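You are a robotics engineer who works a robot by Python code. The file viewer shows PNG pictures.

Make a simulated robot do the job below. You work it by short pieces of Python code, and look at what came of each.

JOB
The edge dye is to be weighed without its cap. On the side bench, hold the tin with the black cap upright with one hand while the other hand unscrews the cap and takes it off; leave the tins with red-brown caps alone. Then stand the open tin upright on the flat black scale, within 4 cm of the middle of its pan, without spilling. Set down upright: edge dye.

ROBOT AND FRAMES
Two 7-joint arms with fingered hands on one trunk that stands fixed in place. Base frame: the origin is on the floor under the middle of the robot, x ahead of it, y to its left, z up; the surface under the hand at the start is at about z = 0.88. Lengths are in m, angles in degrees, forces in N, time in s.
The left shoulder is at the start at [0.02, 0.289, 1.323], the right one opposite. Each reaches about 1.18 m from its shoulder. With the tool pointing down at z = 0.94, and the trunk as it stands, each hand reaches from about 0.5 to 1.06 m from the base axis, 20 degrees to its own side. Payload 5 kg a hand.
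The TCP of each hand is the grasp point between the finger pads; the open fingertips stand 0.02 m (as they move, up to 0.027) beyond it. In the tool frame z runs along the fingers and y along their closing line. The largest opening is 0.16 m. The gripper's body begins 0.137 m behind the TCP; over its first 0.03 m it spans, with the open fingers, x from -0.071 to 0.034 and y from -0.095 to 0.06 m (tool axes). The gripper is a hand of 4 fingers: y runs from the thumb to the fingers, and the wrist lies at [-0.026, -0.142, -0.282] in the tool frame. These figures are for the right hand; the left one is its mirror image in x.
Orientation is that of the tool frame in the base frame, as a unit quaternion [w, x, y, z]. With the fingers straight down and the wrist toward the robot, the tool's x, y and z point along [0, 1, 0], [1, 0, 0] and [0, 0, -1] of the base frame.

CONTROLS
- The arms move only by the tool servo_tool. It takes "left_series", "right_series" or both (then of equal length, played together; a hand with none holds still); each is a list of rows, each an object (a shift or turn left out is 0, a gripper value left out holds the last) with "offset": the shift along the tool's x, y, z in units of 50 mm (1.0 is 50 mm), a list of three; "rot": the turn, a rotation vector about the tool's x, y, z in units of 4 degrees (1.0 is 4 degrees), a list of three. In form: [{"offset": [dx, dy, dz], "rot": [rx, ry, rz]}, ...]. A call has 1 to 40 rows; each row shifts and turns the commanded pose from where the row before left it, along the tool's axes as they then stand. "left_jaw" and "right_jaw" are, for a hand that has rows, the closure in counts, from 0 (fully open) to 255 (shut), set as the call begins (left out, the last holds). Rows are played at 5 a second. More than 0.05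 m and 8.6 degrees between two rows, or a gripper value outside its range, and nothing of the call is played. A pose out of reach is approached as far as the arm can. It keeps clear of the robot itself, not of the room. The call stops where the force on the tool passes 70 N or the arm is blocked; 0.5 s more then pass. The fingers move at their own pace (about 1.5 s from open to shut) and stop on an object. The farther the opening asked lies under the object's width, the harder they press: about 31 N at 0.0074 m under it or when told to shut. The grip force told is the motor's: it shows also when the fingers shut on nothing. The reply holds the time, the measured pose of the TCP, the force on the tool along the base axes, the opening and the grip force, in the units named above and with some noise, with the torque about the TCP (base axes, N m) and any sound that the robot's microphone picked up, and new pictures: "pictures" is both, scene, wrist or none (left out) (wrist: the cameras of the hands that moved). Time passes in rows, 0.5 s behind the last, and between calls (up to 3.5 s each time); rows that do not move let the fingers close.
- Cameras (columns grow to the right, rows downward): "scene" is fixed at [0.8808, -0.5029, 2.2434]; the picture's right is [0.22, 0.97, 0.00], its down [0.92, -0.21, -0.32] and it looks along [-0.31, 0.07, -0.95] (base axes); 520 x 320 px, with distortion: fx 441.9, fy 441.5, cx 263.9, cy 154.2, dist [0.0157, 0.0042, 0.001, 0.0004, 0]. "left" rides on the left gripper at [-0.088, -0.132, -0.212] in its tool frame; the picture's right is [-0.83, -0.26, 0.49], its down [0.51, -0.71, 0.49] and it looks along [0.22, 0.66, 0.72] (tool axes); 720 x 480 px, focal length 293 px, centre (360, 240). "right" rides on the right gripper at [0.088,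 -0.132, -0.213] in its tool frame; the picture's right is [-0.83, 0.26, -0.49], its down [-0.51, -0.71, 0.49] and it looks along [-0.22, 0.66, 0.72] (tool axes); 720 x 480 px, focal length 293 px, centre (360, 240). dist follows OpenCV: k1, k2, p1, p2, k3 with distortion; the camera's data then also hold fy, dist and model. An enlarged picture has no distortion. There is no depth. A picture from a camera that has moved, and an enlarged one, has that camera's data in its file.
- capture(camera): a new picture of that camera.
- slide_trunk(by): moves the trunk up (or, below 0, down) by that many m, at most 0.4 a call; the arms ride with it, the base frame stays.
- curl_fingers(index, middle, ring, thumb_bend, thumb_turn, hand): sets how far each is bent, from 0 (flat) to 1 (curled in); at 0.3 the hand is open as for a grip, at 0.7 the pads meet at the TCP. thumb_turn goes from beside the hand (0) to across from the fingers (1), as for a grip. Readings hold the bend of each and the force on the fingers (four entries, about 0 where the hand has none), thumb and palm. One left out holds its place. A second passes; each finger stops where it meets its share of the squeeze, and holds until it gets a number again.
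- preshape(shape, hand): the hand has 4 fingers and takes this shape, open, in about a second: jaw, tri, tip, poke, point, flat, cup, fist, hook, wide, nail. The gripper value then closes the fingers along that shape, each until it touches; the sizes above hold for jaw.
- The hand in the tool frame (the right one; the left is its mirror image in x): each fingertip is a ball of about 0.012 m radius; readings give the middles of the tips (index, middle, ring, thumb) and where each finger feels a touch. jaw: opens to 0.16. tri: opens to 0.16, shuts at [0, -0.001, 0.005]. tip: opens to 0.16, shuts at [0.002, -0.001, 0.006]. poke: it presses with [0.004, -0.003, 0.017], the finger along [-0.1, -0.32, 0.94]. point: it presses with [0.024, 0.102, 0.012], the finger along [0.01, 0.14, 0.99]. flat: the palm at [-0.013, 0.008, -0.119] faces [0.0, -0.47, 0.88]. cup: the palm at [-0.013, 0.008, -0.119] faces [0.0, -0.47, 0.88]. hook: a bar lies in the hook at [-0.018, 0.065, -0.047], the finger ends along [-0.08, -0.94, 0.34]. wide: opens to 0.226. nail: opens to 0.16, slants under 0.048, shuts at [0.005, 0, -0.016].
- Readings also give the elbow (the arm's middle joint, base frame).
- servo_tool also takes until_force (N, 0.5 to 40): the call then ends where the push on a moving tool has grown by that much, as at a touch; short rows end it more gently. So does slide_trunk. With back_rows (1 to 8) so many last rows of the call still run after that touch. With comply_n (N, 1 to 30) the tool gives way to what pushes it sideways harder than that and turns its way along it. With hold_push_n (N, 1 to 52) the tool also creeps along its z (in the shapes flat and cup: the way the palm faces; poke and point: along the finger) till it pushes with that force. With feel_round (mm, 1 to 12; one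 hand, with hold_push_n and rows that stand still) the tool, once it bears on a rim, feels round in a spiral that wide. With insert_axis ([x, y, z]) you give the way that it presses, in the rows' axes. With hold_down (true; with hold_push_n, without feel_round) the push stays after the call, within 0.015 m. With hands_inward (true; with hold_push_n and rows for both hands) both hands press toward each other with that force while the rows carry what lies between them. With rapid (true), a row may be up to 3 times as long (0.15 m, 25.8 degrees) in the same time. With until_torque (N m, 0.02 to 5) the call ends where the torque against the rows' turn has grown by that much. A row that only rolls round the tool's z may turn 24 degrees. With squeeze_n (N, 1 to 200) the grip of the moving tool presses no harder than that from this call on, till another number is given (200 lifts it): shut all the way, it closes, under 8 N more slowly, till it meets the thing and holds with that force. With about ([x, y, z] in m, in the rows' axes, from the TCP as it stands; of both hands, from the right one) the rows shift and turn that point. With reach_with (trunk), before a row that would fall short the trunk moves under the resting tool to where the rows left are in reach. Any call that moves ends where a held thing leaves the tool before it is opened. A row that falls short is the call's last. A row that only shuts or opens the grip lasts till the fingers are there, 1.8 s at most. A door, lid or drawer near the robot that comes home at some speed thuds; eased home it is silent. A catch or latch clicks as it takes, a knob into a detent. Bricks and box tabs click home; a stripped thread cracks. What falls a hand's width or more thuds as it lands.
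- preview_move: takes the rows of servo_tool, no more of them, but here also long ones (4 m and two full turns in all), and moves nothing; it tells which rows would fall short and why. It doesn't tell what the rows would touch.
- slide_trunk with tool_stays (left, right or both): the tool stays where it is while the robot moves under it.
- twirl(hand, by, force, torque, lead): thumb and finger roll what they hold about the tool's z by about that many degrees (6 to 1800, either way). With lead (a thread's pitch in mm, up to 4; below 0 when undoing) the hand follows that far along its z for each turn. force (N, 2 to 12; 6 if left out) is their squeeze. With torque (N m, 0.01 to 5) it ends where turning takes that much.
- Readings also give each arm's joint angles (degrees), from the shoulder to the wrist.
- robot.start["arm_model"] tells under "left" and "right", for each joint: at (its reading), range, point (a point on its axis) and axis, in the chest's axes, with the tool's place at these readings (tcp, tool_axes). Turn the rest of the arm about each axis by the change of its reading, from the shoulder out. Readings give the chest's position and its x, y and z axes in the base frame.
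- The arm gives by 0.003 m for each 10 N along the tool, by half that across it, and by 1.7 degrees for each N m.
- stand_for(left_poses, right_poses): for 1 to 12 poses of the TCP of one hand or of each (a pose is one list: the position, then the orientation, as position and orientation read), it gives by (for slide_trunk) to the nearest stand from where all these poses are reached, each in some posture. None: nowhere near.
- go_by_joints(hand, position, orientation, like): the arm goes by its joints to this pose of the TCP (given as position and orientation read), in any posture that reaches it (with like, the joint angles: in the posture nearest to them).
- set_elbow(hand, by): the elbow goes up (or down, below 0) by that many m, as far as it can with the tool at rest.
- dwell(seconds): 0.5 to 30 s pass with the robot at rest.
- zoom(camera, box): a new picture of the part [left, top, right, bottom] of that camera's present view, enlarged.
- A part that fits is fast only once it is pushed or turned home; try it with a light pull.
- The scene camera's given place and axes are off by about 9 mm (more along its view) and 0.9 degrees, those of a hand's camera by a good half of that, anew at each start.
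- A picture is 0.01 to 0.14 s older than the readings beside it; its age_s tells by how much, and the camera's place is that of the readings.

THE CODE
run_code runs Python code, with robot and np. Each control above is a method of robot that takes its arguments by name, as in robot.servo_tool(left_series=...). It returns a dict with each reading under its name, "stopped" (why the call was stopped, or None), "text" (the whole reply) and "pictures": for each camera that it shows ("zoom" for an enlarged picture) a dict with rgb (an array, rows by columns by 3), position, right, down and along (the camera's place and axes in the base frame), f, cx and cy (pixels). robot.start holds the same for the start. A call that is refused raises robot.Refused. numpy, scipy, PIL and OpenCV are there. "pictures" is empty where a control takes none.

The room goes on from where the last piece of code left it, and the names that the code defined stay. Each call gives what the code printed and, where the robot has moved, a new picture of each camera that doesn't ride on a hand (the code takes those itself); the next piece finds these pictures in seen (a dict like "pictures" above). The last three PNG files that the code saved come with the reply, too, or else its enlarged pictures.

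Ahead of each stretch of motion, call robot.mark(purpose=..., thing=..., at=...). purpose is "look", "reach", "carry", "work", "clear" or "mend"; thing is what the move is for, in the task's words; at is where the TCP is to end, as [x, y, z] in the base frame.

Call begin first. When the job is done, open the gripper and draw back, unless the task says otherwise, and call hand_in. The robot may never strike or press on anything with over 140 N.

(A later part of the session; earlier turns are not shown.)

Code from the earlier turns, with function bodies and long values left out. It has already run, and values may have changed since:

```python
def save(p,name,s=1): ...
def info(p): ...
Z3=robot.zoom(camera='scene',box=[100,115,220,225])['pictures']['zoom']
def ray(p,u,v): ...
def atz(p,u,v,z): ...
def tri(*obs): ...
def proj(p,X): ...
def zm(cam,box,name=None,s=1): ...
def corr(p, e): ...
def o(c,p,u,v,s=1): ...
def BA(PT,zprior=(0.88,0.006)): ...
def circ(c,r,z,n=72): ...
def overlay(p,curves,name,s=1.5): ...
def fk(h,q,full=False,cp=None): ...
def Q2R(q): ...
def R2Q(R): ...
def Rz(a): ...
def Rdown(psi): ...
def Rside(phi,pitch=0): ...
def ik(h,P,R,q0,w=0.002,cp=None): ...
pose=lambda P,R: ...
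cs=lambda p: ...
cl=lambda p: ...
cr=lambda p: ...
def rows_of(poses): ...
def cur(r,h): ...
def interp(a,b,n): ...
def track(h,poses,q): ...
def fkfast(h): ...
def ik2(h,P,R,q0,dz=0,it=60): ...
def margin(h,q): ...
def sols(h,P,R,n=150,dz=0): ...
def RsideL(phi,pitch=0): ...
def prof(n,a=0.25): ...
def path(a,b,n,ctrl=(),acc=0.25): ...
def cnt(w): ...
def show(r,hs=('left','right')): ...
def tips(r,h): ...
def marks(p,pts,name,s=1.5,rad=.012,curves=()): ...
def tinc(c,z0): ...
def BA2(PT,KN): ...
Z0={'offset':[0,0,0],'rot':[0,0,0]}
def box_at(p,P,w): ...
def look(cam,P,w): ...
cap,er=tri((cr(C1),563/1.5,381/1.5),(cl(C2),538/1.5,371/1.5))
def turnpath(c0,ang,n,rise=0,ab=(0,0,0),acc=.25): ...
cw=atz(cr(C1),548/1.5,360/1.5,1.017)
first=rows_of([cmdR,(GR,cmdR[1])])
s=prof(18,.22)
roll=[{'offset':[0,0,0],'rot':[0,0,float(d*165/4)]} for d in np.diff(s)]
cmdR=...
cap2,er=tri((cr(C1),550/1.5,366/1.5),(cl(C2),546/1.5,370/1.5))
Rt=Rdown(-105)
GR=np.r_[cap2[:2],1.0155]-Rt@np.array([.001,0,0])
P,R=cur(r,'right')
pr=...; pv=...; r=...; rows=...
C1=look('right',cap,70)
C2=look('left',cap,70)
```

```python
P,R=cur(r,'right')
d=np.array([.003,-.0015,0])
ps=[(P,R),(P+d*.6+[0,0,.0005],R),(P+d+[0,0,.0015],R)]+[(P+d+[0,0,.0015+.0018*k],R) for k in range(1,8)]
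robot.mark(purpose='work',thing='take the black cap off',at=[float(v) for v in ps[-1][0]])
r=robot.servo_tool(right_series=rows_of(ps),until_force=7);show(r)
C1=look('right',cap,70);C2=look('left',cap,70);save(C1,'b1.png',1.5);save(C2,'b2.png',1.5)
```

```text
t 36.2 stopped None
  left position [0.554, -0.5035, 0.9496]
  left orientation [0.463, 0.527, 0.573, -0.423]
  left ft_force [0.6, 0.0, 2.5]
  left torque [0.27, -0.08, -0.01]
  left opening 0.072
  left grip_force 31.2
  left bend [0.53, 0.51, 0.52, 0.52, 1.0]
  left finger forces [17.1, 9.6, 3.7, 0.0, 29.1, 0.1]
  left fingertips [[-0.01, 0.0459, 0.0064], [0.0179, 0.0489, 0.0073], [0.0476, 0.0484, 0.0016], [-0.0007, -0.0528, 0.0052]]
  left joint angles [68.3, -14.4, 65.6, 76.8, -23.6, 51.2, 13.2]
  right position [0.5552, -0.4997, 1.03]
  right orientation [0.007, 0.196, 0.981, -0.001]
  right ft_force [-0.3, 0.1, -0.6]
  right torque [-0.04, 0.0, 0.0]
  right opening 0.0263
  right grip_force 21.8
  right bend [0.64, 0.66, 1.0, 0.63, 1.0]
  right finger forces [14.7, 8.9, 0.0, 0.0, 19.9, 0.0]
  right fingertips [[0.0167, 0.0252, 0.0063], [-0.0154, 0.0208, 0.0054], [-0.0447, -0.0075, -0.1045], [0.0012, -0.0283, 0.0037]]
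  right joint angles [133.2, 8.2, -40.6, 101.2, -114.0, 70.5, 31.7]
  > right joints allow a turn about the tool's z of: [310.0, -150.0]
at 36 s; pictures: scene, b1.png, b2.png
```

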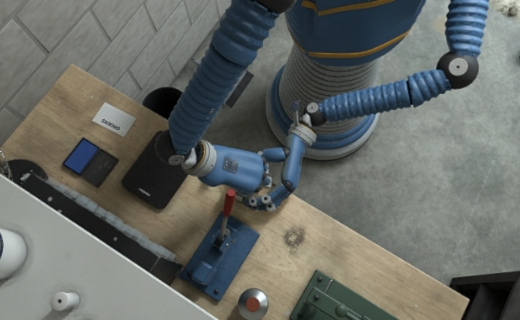

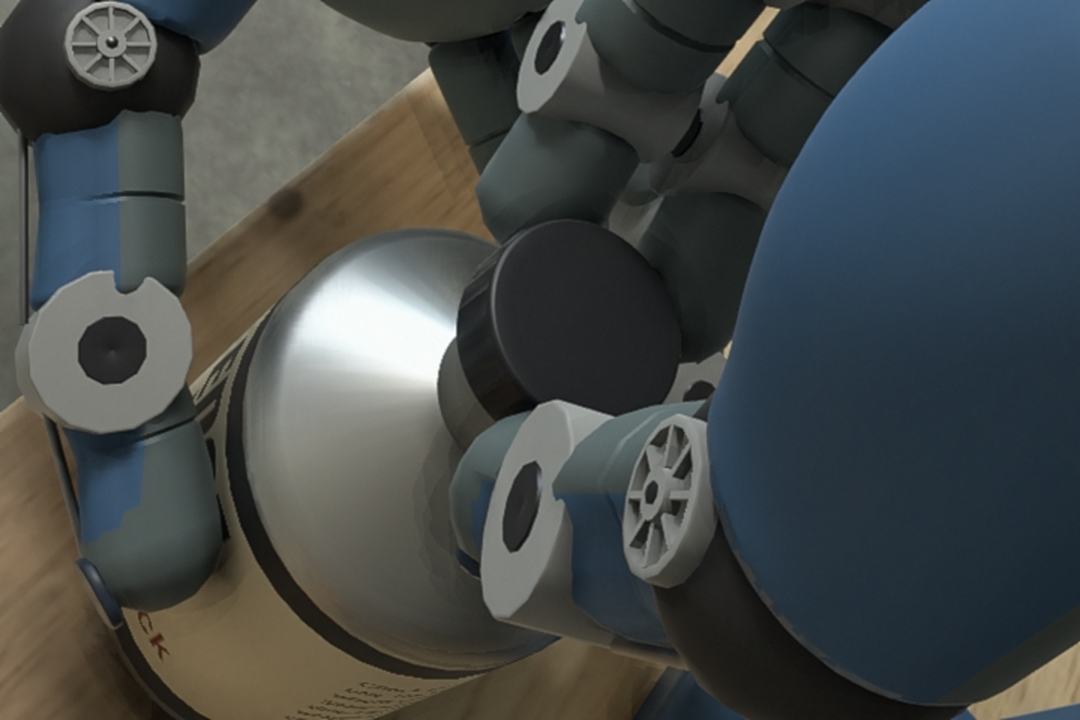

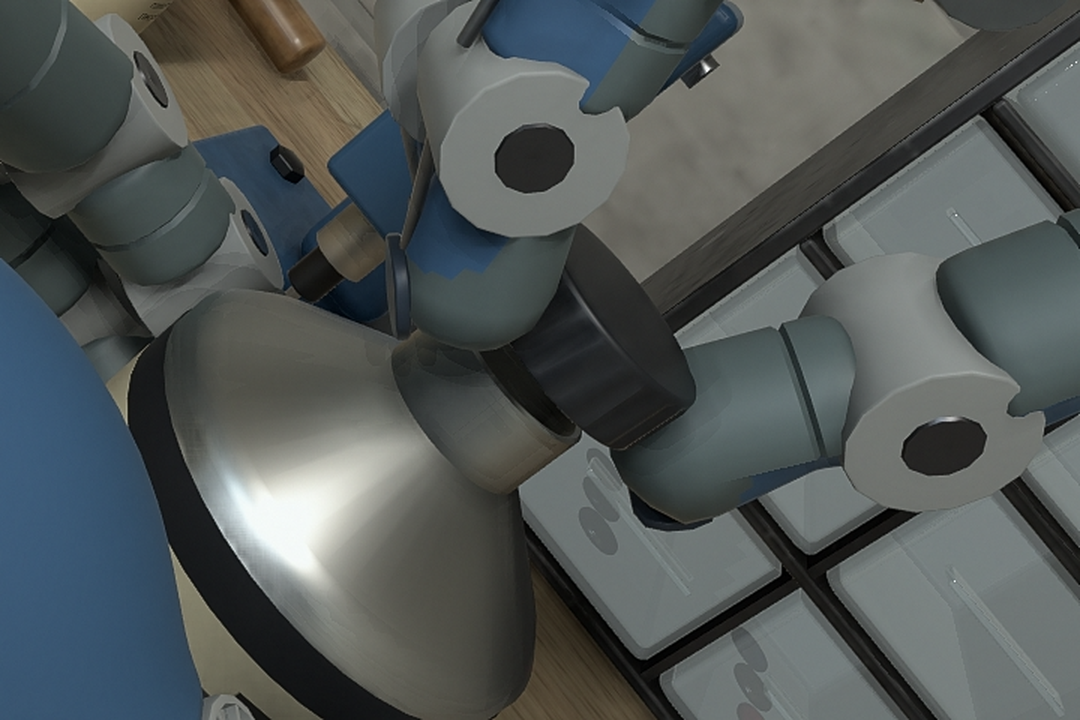

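```python
P,R=cur(r,'right')
cw,er=tri((cr(C1),588/1.5,318/1.5),(cl(C2),622/1.5,315/1.5));print('cap top',cw,er,'in tool',R.T@(cw-P))
sc=[atz(cs(Z3),u,v,0.898) for u,v in [(256,40),(381,115),(266,281),(141,203)]];print(np.array(sc),np.mean(sc,0))
def seg(a,b,r,n=8): return [(np.array(a)*(1-t)+np.array(b)*t,r) for t in np.linspace(0,1,n)]
def hand_s(w):
    y=w/2+.012;S=seg((.02,.05,-.10),(-.055,.05,-.10),.02,4)+seg((-.02,.015,-.125),(-.026,-.085,-.206),.058,5)+[(np.array((-.026,-.142,-.282)),.055),(np.array((.088,-.132,-.213)),.025)]
    for x in (.015,-.016): S+=seg((x,y,.006),(x,y*.6+.05,-.045),.014,4)+seg((x,y*.6+.05,-.045),(x,.05,-.1),.015,4)
    S+=seg((0,-y,.004),(0,-y*.6-.04,-.05),.016,4)+seg((0,-y*.6-.04,-.05),(0,-.04,-.12),.025,4)+seg((-.046,.0,-.05),(-.046,.05,-.1),.016,3)
    return np.array([s[0] for s in S]),np.array([s[1] for s in S])
OB={'lever':seg((.649,-.537,1.294),(.715,-.601,1.07),.013,20),'press':seg((.693,-.578,.96),(.70,-.585,1.06),.035,5)+seg((.70,-.585,1.03),(.79,-.675,1.03),.03,5),
    'stamp':seg((.487,-.586,.89),(.487,-.586,.941),.015,4),'tin':seg((.552,-.499,.92),(.552,-.499,.965),.043,4)+[(np.array((.552,-.499,1.0)),.018)]}
def clear(ps,w,obs=('lever','press','stamp','tin')):
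    H,hr=hand_s(w);out={}
    for n in obs:
        O=np.array([s[0] for s in OB[n]]);orr=np.array([s[1] for s in OB[n]])
        out[n]=[round(float((np.linalg.norm((H@R.T+P)[:,None]-O,axis=2)-hr[:,None]-orr).min())*1000) for P,R in ps]
    return out
capspot=np.array([.545,-.665,0])
Rc=Rdown(10)
pr=path((P,R),(capspot+[0,0,.912],Rc),16,[P+[-.015,0,.05],P+[-.05,-.14,.06],capspot+[0,0,1.02]])
for k,v in clear(pr,.03).items(): print(k,v)
print(np.array([p[0] for p in pr]))
print(robot.preview_move(right_series=rows_of(pr))['text'])
S=robot.capture(camera='scene')['pictures']['scene'];D1=zm('scene',[110,120,270,260]);marks(cs(D1),[capspot+[0,0,.88]],'b1.png',2,rad=.018)
save(robot.capture(camera='left')['pictures']['left'],'b2.png',1.5)
```

```text
cap top [ 0.5513 -0.4974  1.0317] [0.0015, 0.0015] in tool [ 0.0044  0.0006 -0.0018]
[[ 0.2867 -0.7346  0.898 ]
 [ 0.4074 -0.6135  0.898 ]
 [ 0.5618 -0.768   0.898 ]
 [ 0.4456 -0.8866  0.898 ]] [ 0.4254 -0.7507  0.898 ]
lever [42, 43, 44, 46, 46, 45, 47, 57, 70, 79, 86, 91, 95, 99, 101, 103, 104]
press [74, 75, 78, 81, 85, 90, 82, 71, 63, 58, 59, 60, 57, 55, 55, 55, 55]
stamp [89, 90, 94, 96, 95, 93, 91, 88, 83, 74, 67, 64, 61, 60, 57, 53, 51]
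tin [3, 6, 12, 17, 24, 33, 44, 56, 62, 68, 73, 76, 81, 85, 88, 88, 88]
[[ 0.5552 -0.4997  1.03  ]
 [ 0.5543 -0.4999  1.0329]
 [ 0.5513 -0.5025  1.041 ]
 [ 0.5461 -0.5118  1.0517]
 [ 0.5399 -0.5298  1.0607]
 [ 0.5345 -0.553   1.0649]
 [ 0.531  -0.577   1.0636]
 [ 0.5295 -0.6001  1.0568]
 [ 0.5302 -0.621   1.0445]
 [ 0.5326 -0.6378  1.0273]
 [ 0.5359 -0.6499  1.0066]
 [ 0.5394 -0.6577  0.9839]
 [ 0.5423 -0.6623  0.9603]
 [ 0.5441 -0.6643  0.9393]
 [ 0.5448 -0.6649  0.9241]
 [ 0.545  -0.665   0.915 ]
 [ 0.545  -0.665   0.912 ]]
every row is in reach
right fingertips at the last pose, as now bent (base frame): [[0.565, -0.644, 0.906], [0.566, -0.675, 0.907], [0.544, -0.71, 1.016], [0.515, -0.668, 0.908]]
at 36 s; pictures: scene, b1.png, b2.png
```

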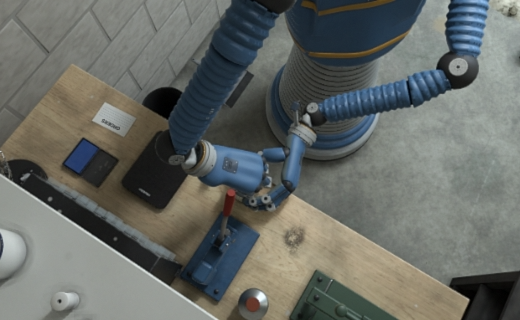

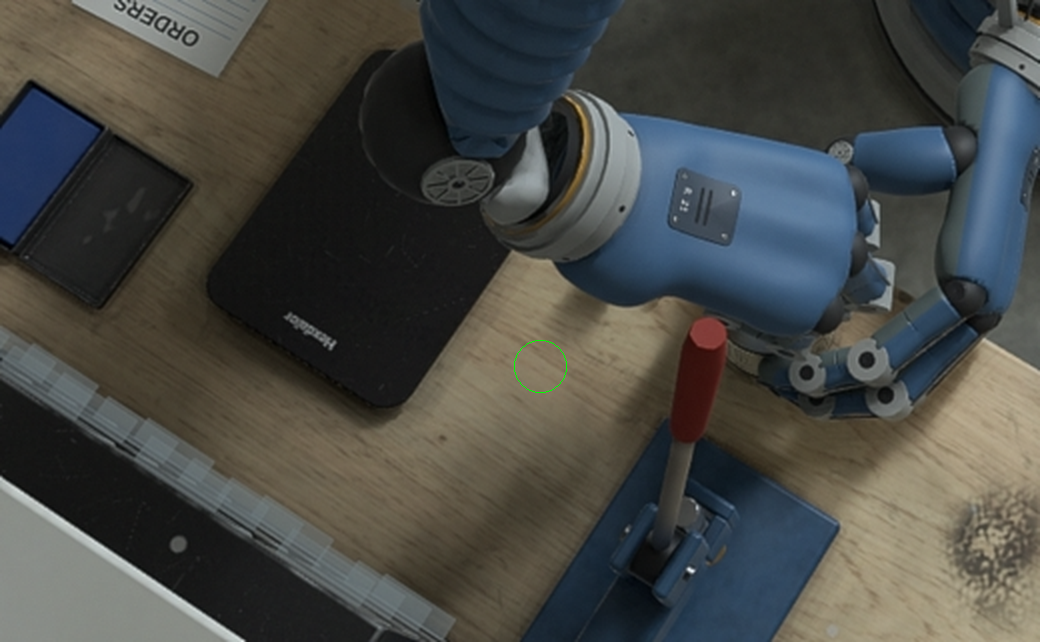

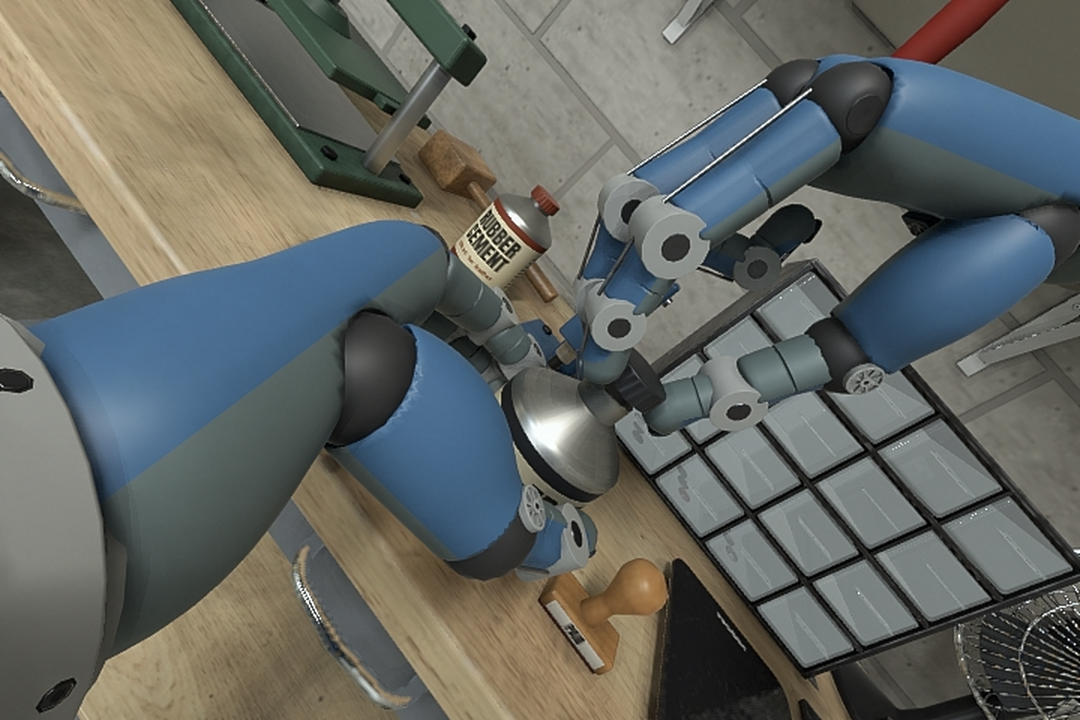

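```python
capspot=np.array([.550,-.660,0])
pr=path((P,R),(capspot+[0,0,.909],Rc),14,[P+[-.01,0,.05],P+[-.05,-.14,.06],capspot+[0,0,1.02]])
print({k:min(v) for k,v in clear(pr,.03).items()})
robot.mark(purpose='carry',thing='black cap, onto the bench',at=[.55,-.66,.899])
r=robot.servo_tool(right_series=rows_of(pr));print(r['stopped'],r['right_position'],r['right_ft_force'],r['right_opening'])
if r['stopped'] is None and r['right_opening']>.02:
    r=robot.servo_tool(right_series=[{'offset':[0,0,.003/.05]}]*2+[{'offset':[0,0,.0015/.05]}]*7,until_force=2);show(r)
P,R=cur(r,'right')
C1=look('right',P,90);C2=look('left',P,50);save(C1,'b1.png',1.5);save(C2,'b2.png',1.5)
R3=robot.capture(camera='right')['pictures']['right'];save(R3,'b3.png',1.5)
```

```text
{'lever': 42, 'press': 48, 'stamp': 46, 'tin': 3}
None [0.5467, -0.659, 0.9093] [-0.2, -0.5, -0.2] 0.0257
t 41.1 stopped stopped in row 5 (right hand): the force on the tool changed by as much as was asked; the commanded pose now lies on the row's line, as far along as the tool got
  left position [0.5539, -0.5039, 0.9497]
  left orientation [0.462, 0.529, 0.574, -0.422]
  left ft_force [-0.1, 0.2, 1.9]
  left torque [0.15, -0.03, 0.0]
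  left opening 0.0719
  left grip_force 31.0
  left bend [0.52, 0.51, 0.52, 0.53, 1.0]
  left finger forces [16.6, 10.5, 4.1, 0.0, 31.3, 0.0]
  left fingertips [[-0.01, 0.0459, 0.0064], [0.0188, 0.0501, 0.0061], [0.0476, 0.0484, 0.0016], [-0.001, -0.0518, 0.005]]
  left joint angles [68.6, -14.3, 65.5, 77.0, -23.0, 51.2, 12.8]
  right position [0.5479, -0.6602, 0.9006]
  right orientation [-0.003, 0.641, 0.767, -0.002]
  right ft_force [-0.5, -0.6, 0.9]
  right torque [-0.02, 0.02, -0.02]
  right opening 0.0257
  right grip_force 24.4
  right bend [0.64, 0.66, 1.0, 0.63, 1.0]
  right finger forces [16.0, 11.4, 0.0, 0.0, 22.2, 0.0]
  right fingertips [[0.0143, 0.0247, 0.0072], [-0.0148, 0.0212, 0.006], [-0.0447, -0.0075, -0.1045], [0.0007, -0.0276, 0.0049]]
  right joint angles [125.5, 22.5, -41.5, 104.5, -78.5, 48.6, 40.8]
  > right joints allow a turn about the tool's z of: [240.0, -290.0]
  > stopped in row 5 (right hand): the force on the tool changed by as much as was asked; the commanded pose now lies on the row's line, as far along as the tool got
at 41 s; pictures: scene, b1.png, b2.png, b3.png
```

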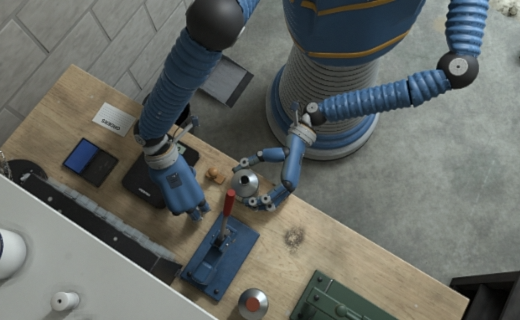

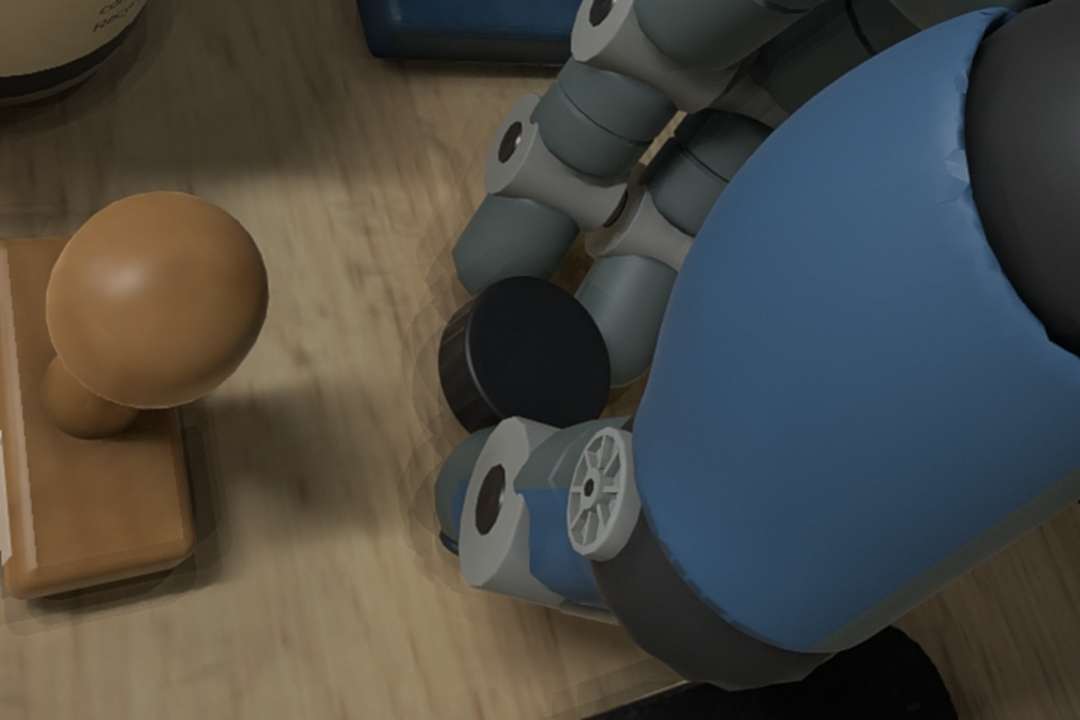

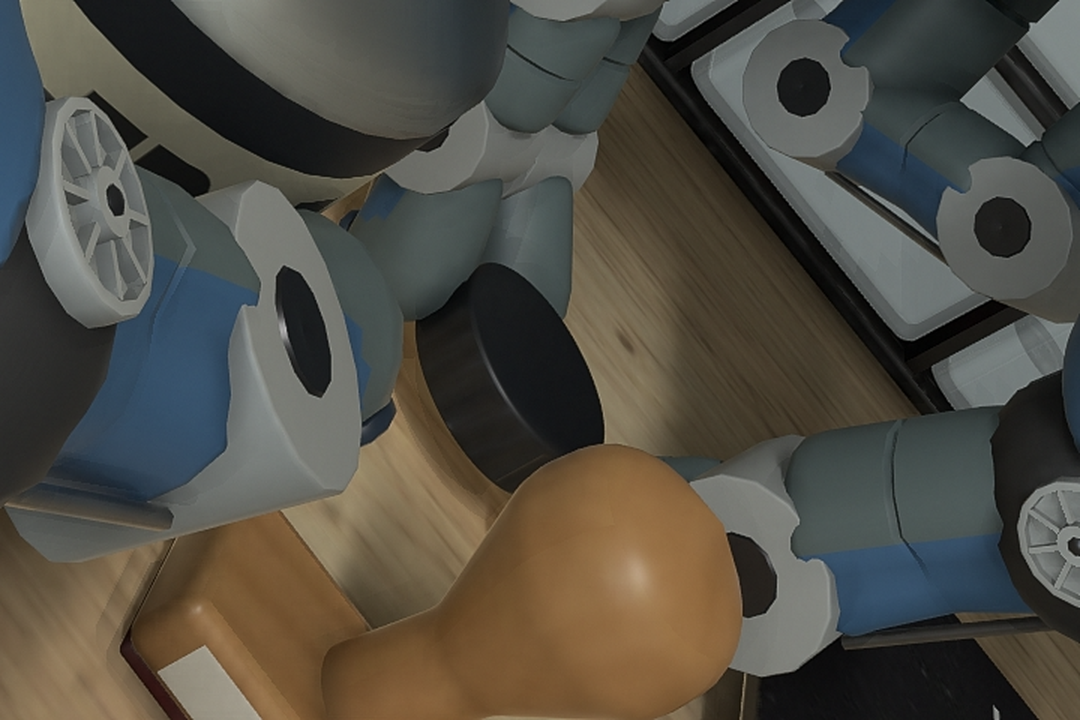

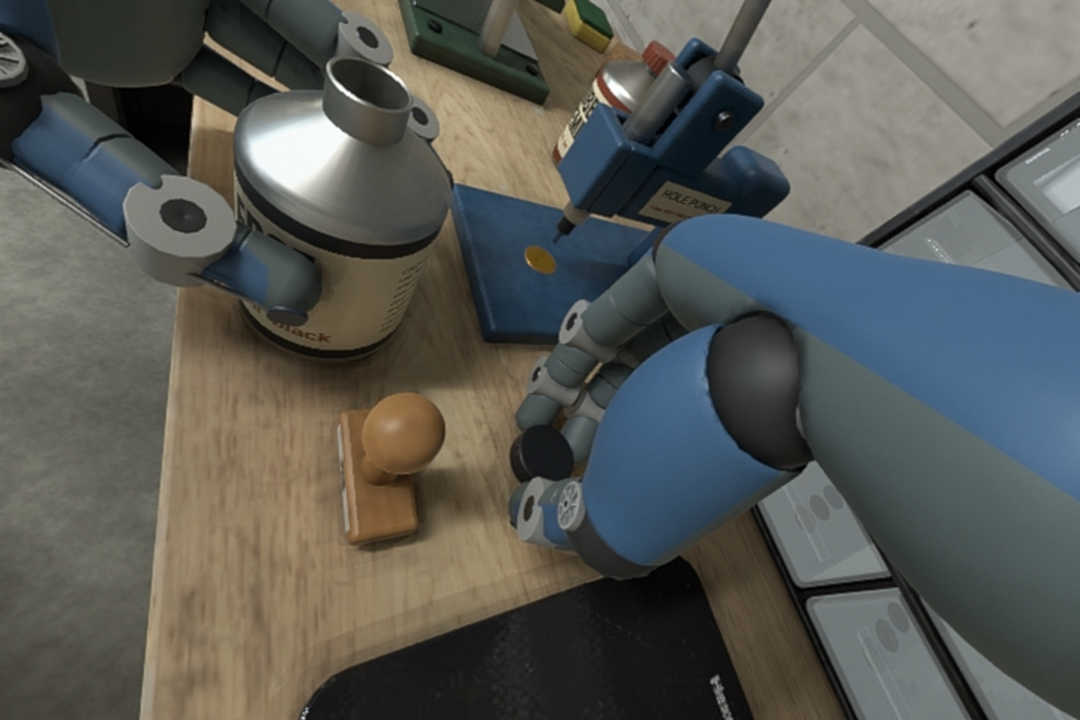

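```python
PL,RLm=cur(r,'left');P,R=cur(r,'right')
endL=PL-RLm[:,2]*0.17
pl=path((PL,RLm),(endL,RLm),8)
way=np.array([.535,-.615,1.045])
pr=path((P,R),(way,Rc),8,[P+[0,0,.07],P+[-.01,.01,.12]])
print({k:min(v) for k,v in clear(pr,.056).items()})
rl=[Z0]*3+rows_of(pl);rr=[Z0]*3+rows_of(pr)
pv=robot.preview_move(left_series=rl,right_series=rr)['text'];print(pv)
if 'fall short' not in pv:
    robot.mark(purpose='clear',thing='black cap (right hand) and edge dye tin (left hand)',at=[float(v) for v in way])
    r=robot.servo_tool(left_series=rl,right_series=rr,left_jaw=cnt(.128),right_jaw=cnt(.056));show(r)
    R4=robot.capture(camera='right')['pictures']['right'];L4=robot.capture(camera='left')['pictures']['left']
    tin=np.array([.552,-.499,1.011])
    cv=[circ(tin,.015,1.011),circ(tin,.042,.88),circ(tin,.042,.97)]
    C1=look('right',tin-[0,0,.05],90);C2=look('left',tin-[0,0,.05],80)
    marks(cr(C1),[],'b1.png',curves=cv);marks(cl(C2),[],'b2.png',curves=cv);save(R4,'b3.png',1.5)
```

```text
{'lever': 71, 'press': 43, 'stamp': 46, 'tin': 64}
every row is in reach
left fingertips at the last pose, as now bent (base frame): [[0.588, -0.342, 0.995], [0.59, -0.336, 0.967], [0.589, -0.325, 0.939], [0.489, -0.348, 0.986]]
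right fingertips at the last pose, as now bent (base frame): [[0.556, -0.595, 1.04], [0.557, -0.625, 1.04], [0.534, -0.66, 1.15], [0.507, -0.619, 1.042]]
t 44.9 stopped None
  left position [0.5414, -0.3369, 0.9856]
  left orientation [0.462, 0.526, 0.574, -0.424]
  left ft_force [0.6, -0.8, -0.8]
  left torque [0.03, 0.02, -0.03]
  left opening 0.1292
  left grip_force 0.2
  left bend [0.38, 0.38, 0.38, 0.38, 0.98]
  left finger forces [0.0, 0.0, 0.0, 0.0, 0.0, 0.0]
  left fingertips [[-0.0097, 0.0766, 0.0061], [0.0193, 0.0765, 0.0056], [0.0491, 0.0766, 0.0008], [0.0002, -0.0776, 0.0048]]
  left joint angles [74.9, 5.9, 63.3, 104.8, -25.8, 58.5, 12.5]
  right position [0.5325, -0.6137, 1.0471]
  right orientation [0.003, 0.646, 0.764, 0.0]
  right ft_force [-0.2, 0.1, -0.3]
  right torque [-0.05, 0.02, 0.02]
  right opening 0.0561
  right grip_force 0.0
  right bend [0.56, 0.56, 0.95, 0.55, 1.0]
  right finger forces [0.0, 0.1, 0.0, 0.0, 0.0, 0.0]
  right fingertips [[0.0166, 0.0404, 0.0073], [-0.0148, 0.0398, 0.0054], [-0.0453, -0.0114, -0.0867], [0.0, -0.043, 0.0039]]
  right joint angles [140.5, 9.9, -49.5, 115.2, -87.6, 50.8, 52.0]
  > left joints allow a turn about the tool's z of: [310.0, -360.0]
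  > right joints allow a turn about the tool's z of: [250.0, -300.0]
at 45 s; pictures: scene, b1.png, b2.png, b3.png
```

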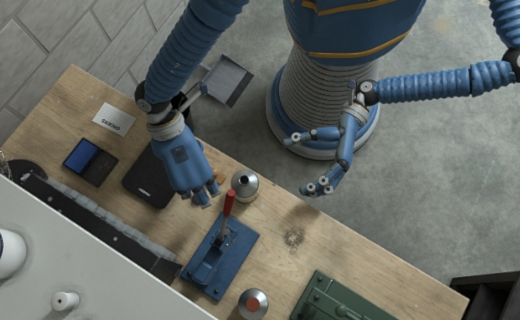

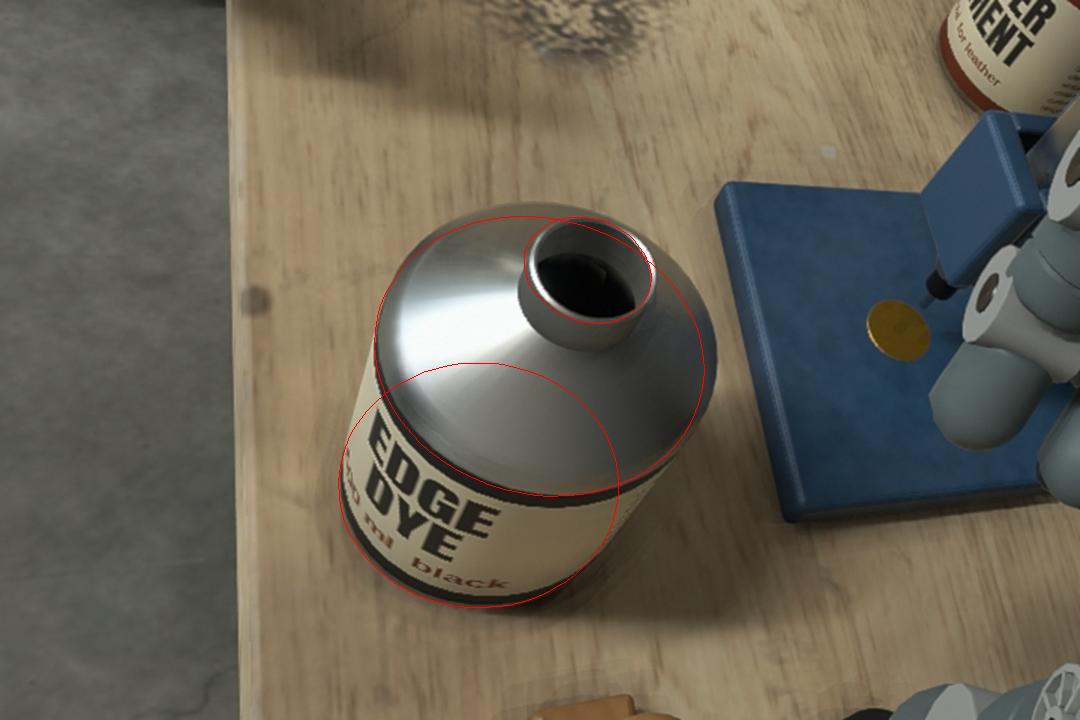

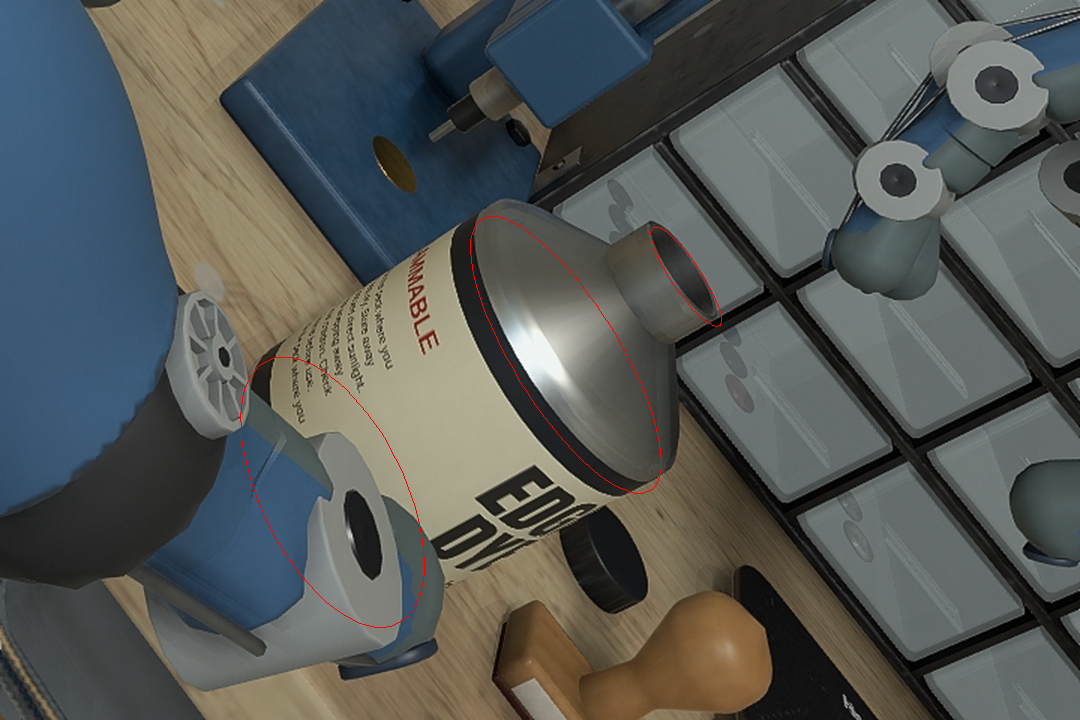

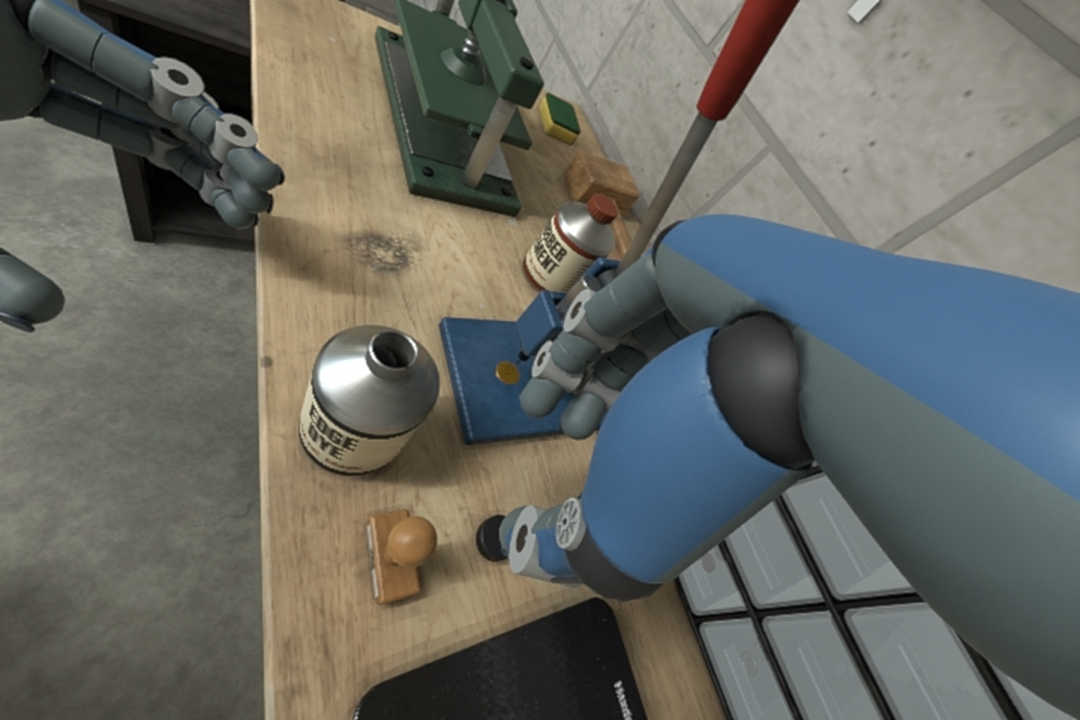

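```python
tin,er=tri((cr(C1),592/1.5,270/1.5),(cl(C2),684/1.5,270/1.5));print(tin,er)
P,R=cur(r,'right')
C3=look('left',P+[0,0,.05],70)
# lines of tool-z levels in the ring finger's plane
cv=[np.array([P+R@np.array([-.046,y,z]) for y in (-.03,.08)]) for z in (-.03,-.04,-.05)]
marks(cl(C3),tips(r,'right'),'b1.png',curves=cv)
```

```text
[ 0.5532 -0.4993  1.0108] [0.0007, 0.0007]
at 45 s; pictures: b1.png
```

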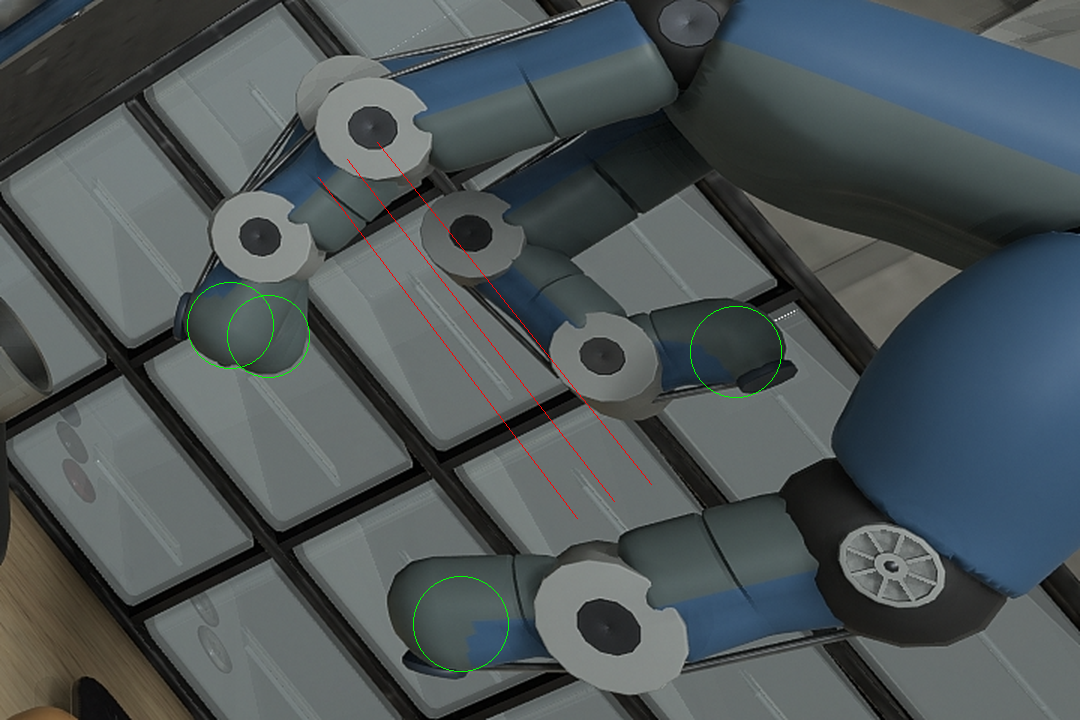

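```python
G2=np.r_[tin[:2],.88+.078]
pr=path((P,R),(G2,Rc),11,[[.535,-.53,1.055],[tin[0],tin[1],1.06]])
for k,v in clear(pr,.116).items(): print(k,v)
pv=robot.preview_move(right_series=rows_of(pr))['text'];print(pv)
if 'fall short' not in pv and min(min(v) for v in clear(pr,.116).values())>5:
    robot.mark(purpose='reach',thing='open edge dye tin',at=[float(v) for v in G2])
    r=robot.servo_tool(right_series=rows_of(pr),right_jaw=cnt(.116));show(r,['right'])
    if r['stopped'] is None and np.linalg.norm(r['right_ft_force'])<3:
        r=robot.servo_tool(right_series=[Z0]*3,right_jaw=255);show(r,['right'])
    cv=[circ(tin,.015,1.011),circ(tin,.042,.88),circ(tin,.042,.97)]
    C1=look('right',tin-[0,0,.05],110);C2=look('left',tin-[0,0,.05],80)
    marks(cr(C1),[],'b1.png',curves=cv);marks(cl(C2),[],'b2.png',curves=cv)
```

```text
lever [55, 54, 51, 49, 52, 50, 52, 58, 66, 73, 78, 79]
press [36, 35, 32, 31, 33, 39, 44, 48, 48, 43, 42, 42]
stamp [81, 80, 77, 76, 78, 80, 77, 68, 57, 49, 45, 45]
tin [69, 66, 59, 50, 43, 38, 33, 25, 16, 10, 7, 4]
every row is in reach
right fingertips at the last pose, as now bent (base frame): [[0.591, -0.476, 0.951], [0.597, -0.507, 0.952], [0.552, -0.546, 1.044], [0.513, -0.507, 0.954]]
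at 45 s; pictures: scene
```

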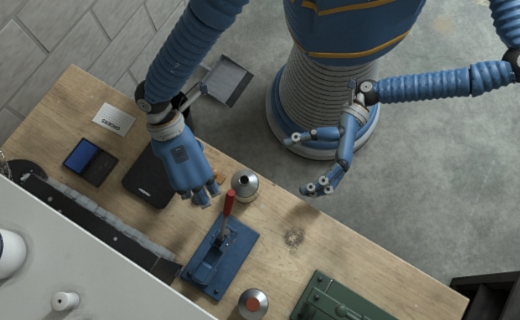

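```python
robot.mark(purpose='reach',thing='open edge dye tin',at=[float(v) for v in G2])
r=robot.servo_tool(right_series=rows_of(pr),right_jaw=cnt(.116));show(r,['right'])
if r['stopped'] is None and np.linalg.norm(r['right_ft_force'])<3:
    r=robot.servo_tool(right_series=[Z0]*3,right_jaw=255);show(r,['right'])
cv=[circ(tin,.015,1.011),circ(tin,.042,.88),circ(tin,.042,.97)]
C1=look('right',tin-[0,0,.05],110);C2=look('left',tin-[0,0,.05],80)
marks(cr(C1),[],'b1.png',curves=cv);marks(cl(C2),[],'b2.png',curves=cv)
D1=zm('scene',[105,120,215,220]);save(D1,'b3.png',2)
```

```text
t 48.1 stopped stopped in row 11 (right hand): the force on the tool passed its limit at 73 N (the readings are from after the stop); the commanded pose is now the measured one
  right position [0.558, -0.4999, 0.9922]
  right orientation [0.044, 0.638, 0.767, 0.057]
  right ft_force [-1.8, 0.8, 2.0]
  right torque [-0.01, -0.18, 0.06]
  right opening 0.11
  right grip_force 0.1
  right bend [0.39, 0.43, 0.95, 0.44, 0.99]
  right finger forces [1.1, 0.0, 0.0, 0.1, 0.1, 0.1]
  right fingertips [[0.0166, 0.0751, 0.0059], [-0.0161, 0.0663, 0.0057], [-0.0453, -0.0114, -0.0867], [-0.0009, -0.0668, 0.0042]]
  right joint angles [135.8, 6.8, -38.7, 126.2, -61.7, 54.9, 31.2]
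  > right joints allow a turn about the tool's z of: [260.0, -220.0]
  > stops so far: 1, the hardest at 73 N
  > stopped in row 11 (right hand): the force on the tool passed its limit at 73 N (the readings are from after the stop); the commanded pose is now the measured one
at 48 s; hardest force stop 73 N; pictures: scene, b1.png, b2.png, b3.png
```

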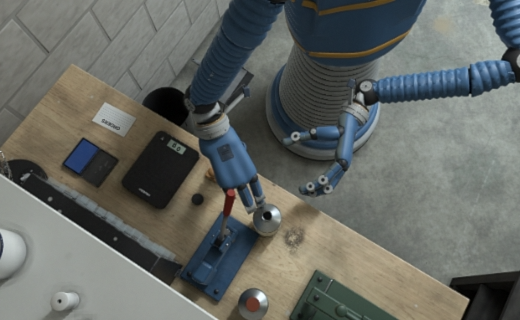

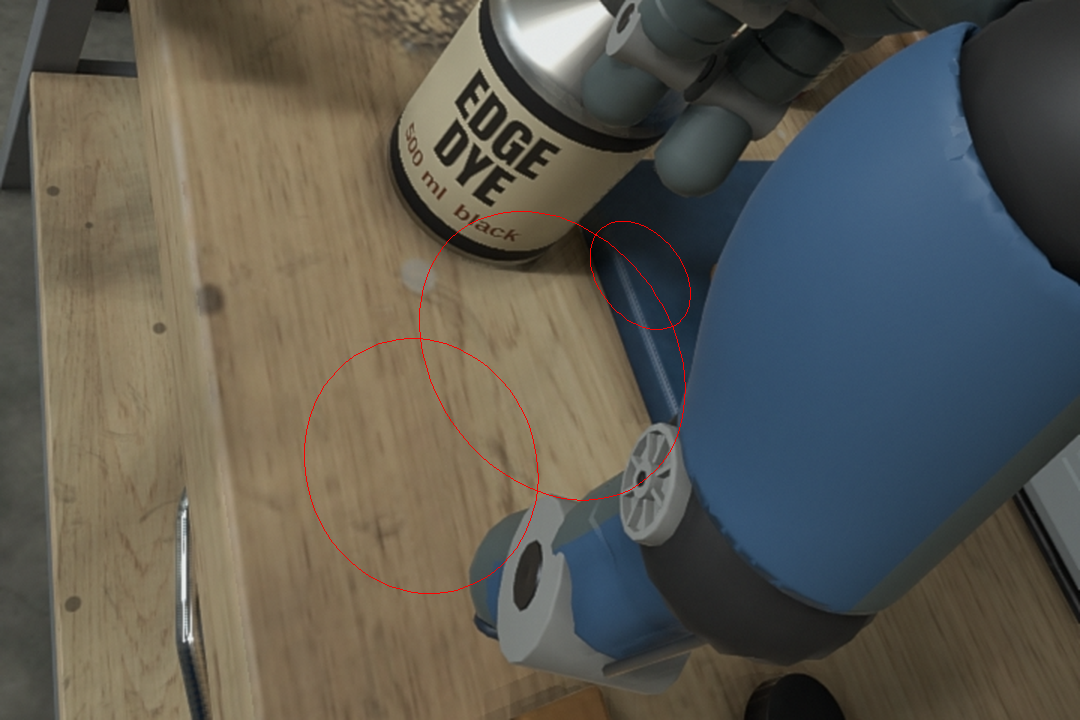

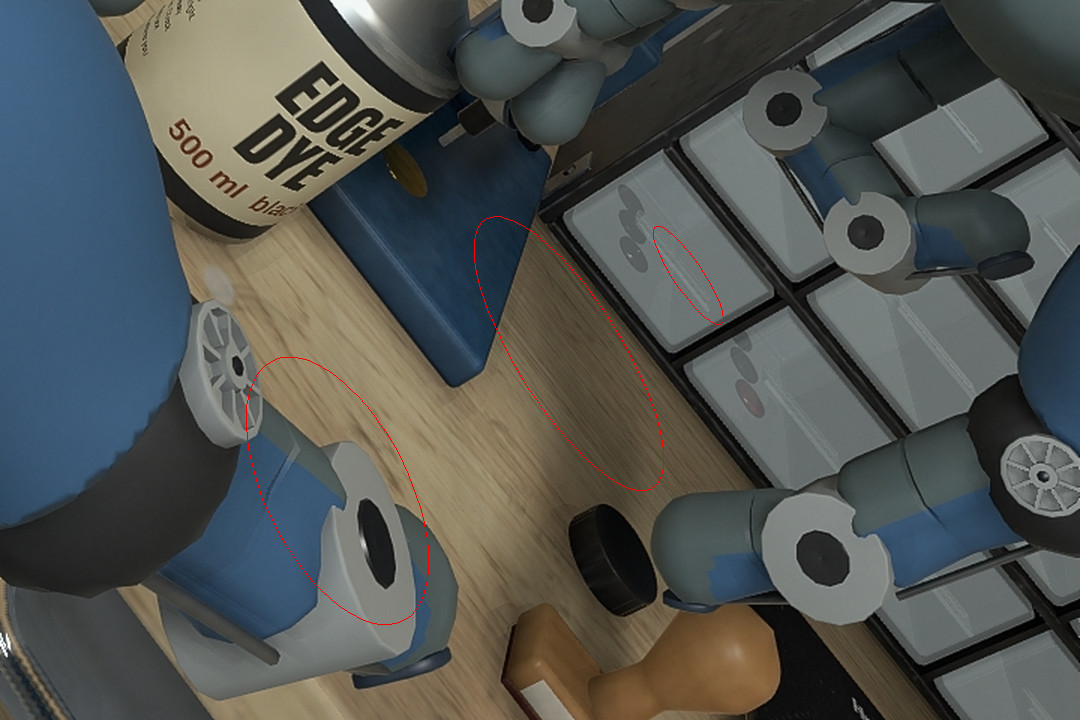

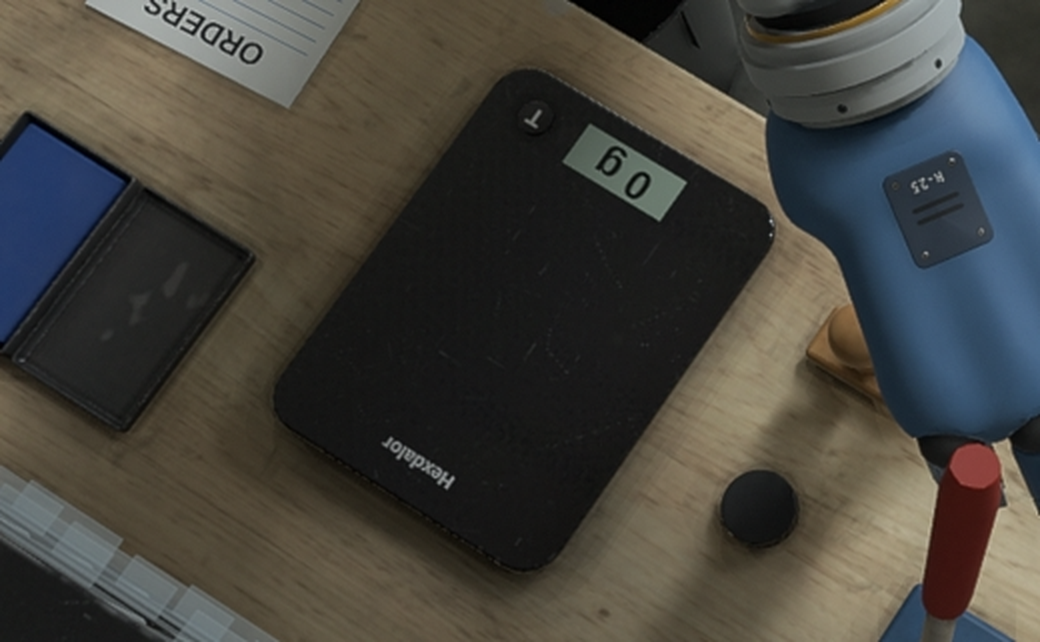

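```python
print(r['text'])
rM=r
Rm=robot.capture(camera='right')['pictures']['right'];Lm=robot.capture(camera='left')['pictures']['left']
D2=zm('scene',[195,160,335,260]);save(D2,'b1.png',2)
g=np.array([.66,-.455,.95])
M1=look('right',g,90);M2=look('left',g,80);save(M1,'b2.png',1.5);save(M2,'b3.png',1.5)
```

```text
time_s: 48.1
left_position: [0.5384, -0.3378, 0.9862]
left_orientation: [0.462, 0.526, 0.574, -0.424]
left_ft_force: [0.1, -0.3, 0.0]
left_torque: [0.03, -0.04, 0.05]
left_opening: 0.1292
left_grip_force: 0.0
left_shape: jaw
left_bend: [0.38, 0.38, 0.38, 0.38, 0.98]
left_finger forces: [0.0, 0.1, 0.1, 0.1, 0.0, 0.0]
left_fingertips: [[-0.0097, 0.0766, 0.0061], [0.0193, 0.0765, 0.0056], [0.0491, 0.0766, 0.0008], [0.0002, -0.0776, 0.0048]]
left_joint angles: [74.9, 5.7, 63.3, 104.7, -25.7, 58.6, 12.4]
left_elbow: [0.4489, 0.3011, 1.193]
right_position: [0.558, -0.4999, 0.9922]
right_orientation: [0.044, 0.638, 0.767, 0.057]
right_ft_force: [-1.8, 0.8, 2.0]
right_torque: [-0.01, -0.18, 0.06]
right_opening: 0.11
right_grip_force: 0.1
right_shape: tri
right_bend: [0.39, 0.43, 0.95, 0.44, 0.99]
right_finger forces: [1.1, 0.0, 0.0, 0.1, 0.1, 0.1]
right_fingertips: [[0.0166, 0.0751, 0.0059], [-0.0161, 0.0663, 0.0057], [-0.0453, -0.0114, -0.0867], [-0.0009, -0.0668, 0.0042]]
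right_touch: [[0.0134, 0.0814, 0.0188], -, -, -]
right_joint angles: [135.8, 6.8, -38.7, 126.2, -61.7, 54.9, 31.2]
right_elbow: [0.3471, -0.3622, 1.6196]
right joints allow a turn about the tool's z of: [260.0, -220.0]
trunk travel left (down, up): [-0.325, 0.365]
chest position: [0.0076, -0.0024, 1.3213]
chest axes: [[1.0, 0.0005, -0.0059], [-0.0005, 1.0, 0.0024], [0.0059, -0.0024, 1.0]]
stops so far: 1, the hardest at 73 N
stopped in row 11 (right hand): the force on the tool passed its limit at 73 N (the readings are from after the stop); the commanded pose is now the measured one
at 48 s; pictures: b1.png, b2.png, b3.png
```

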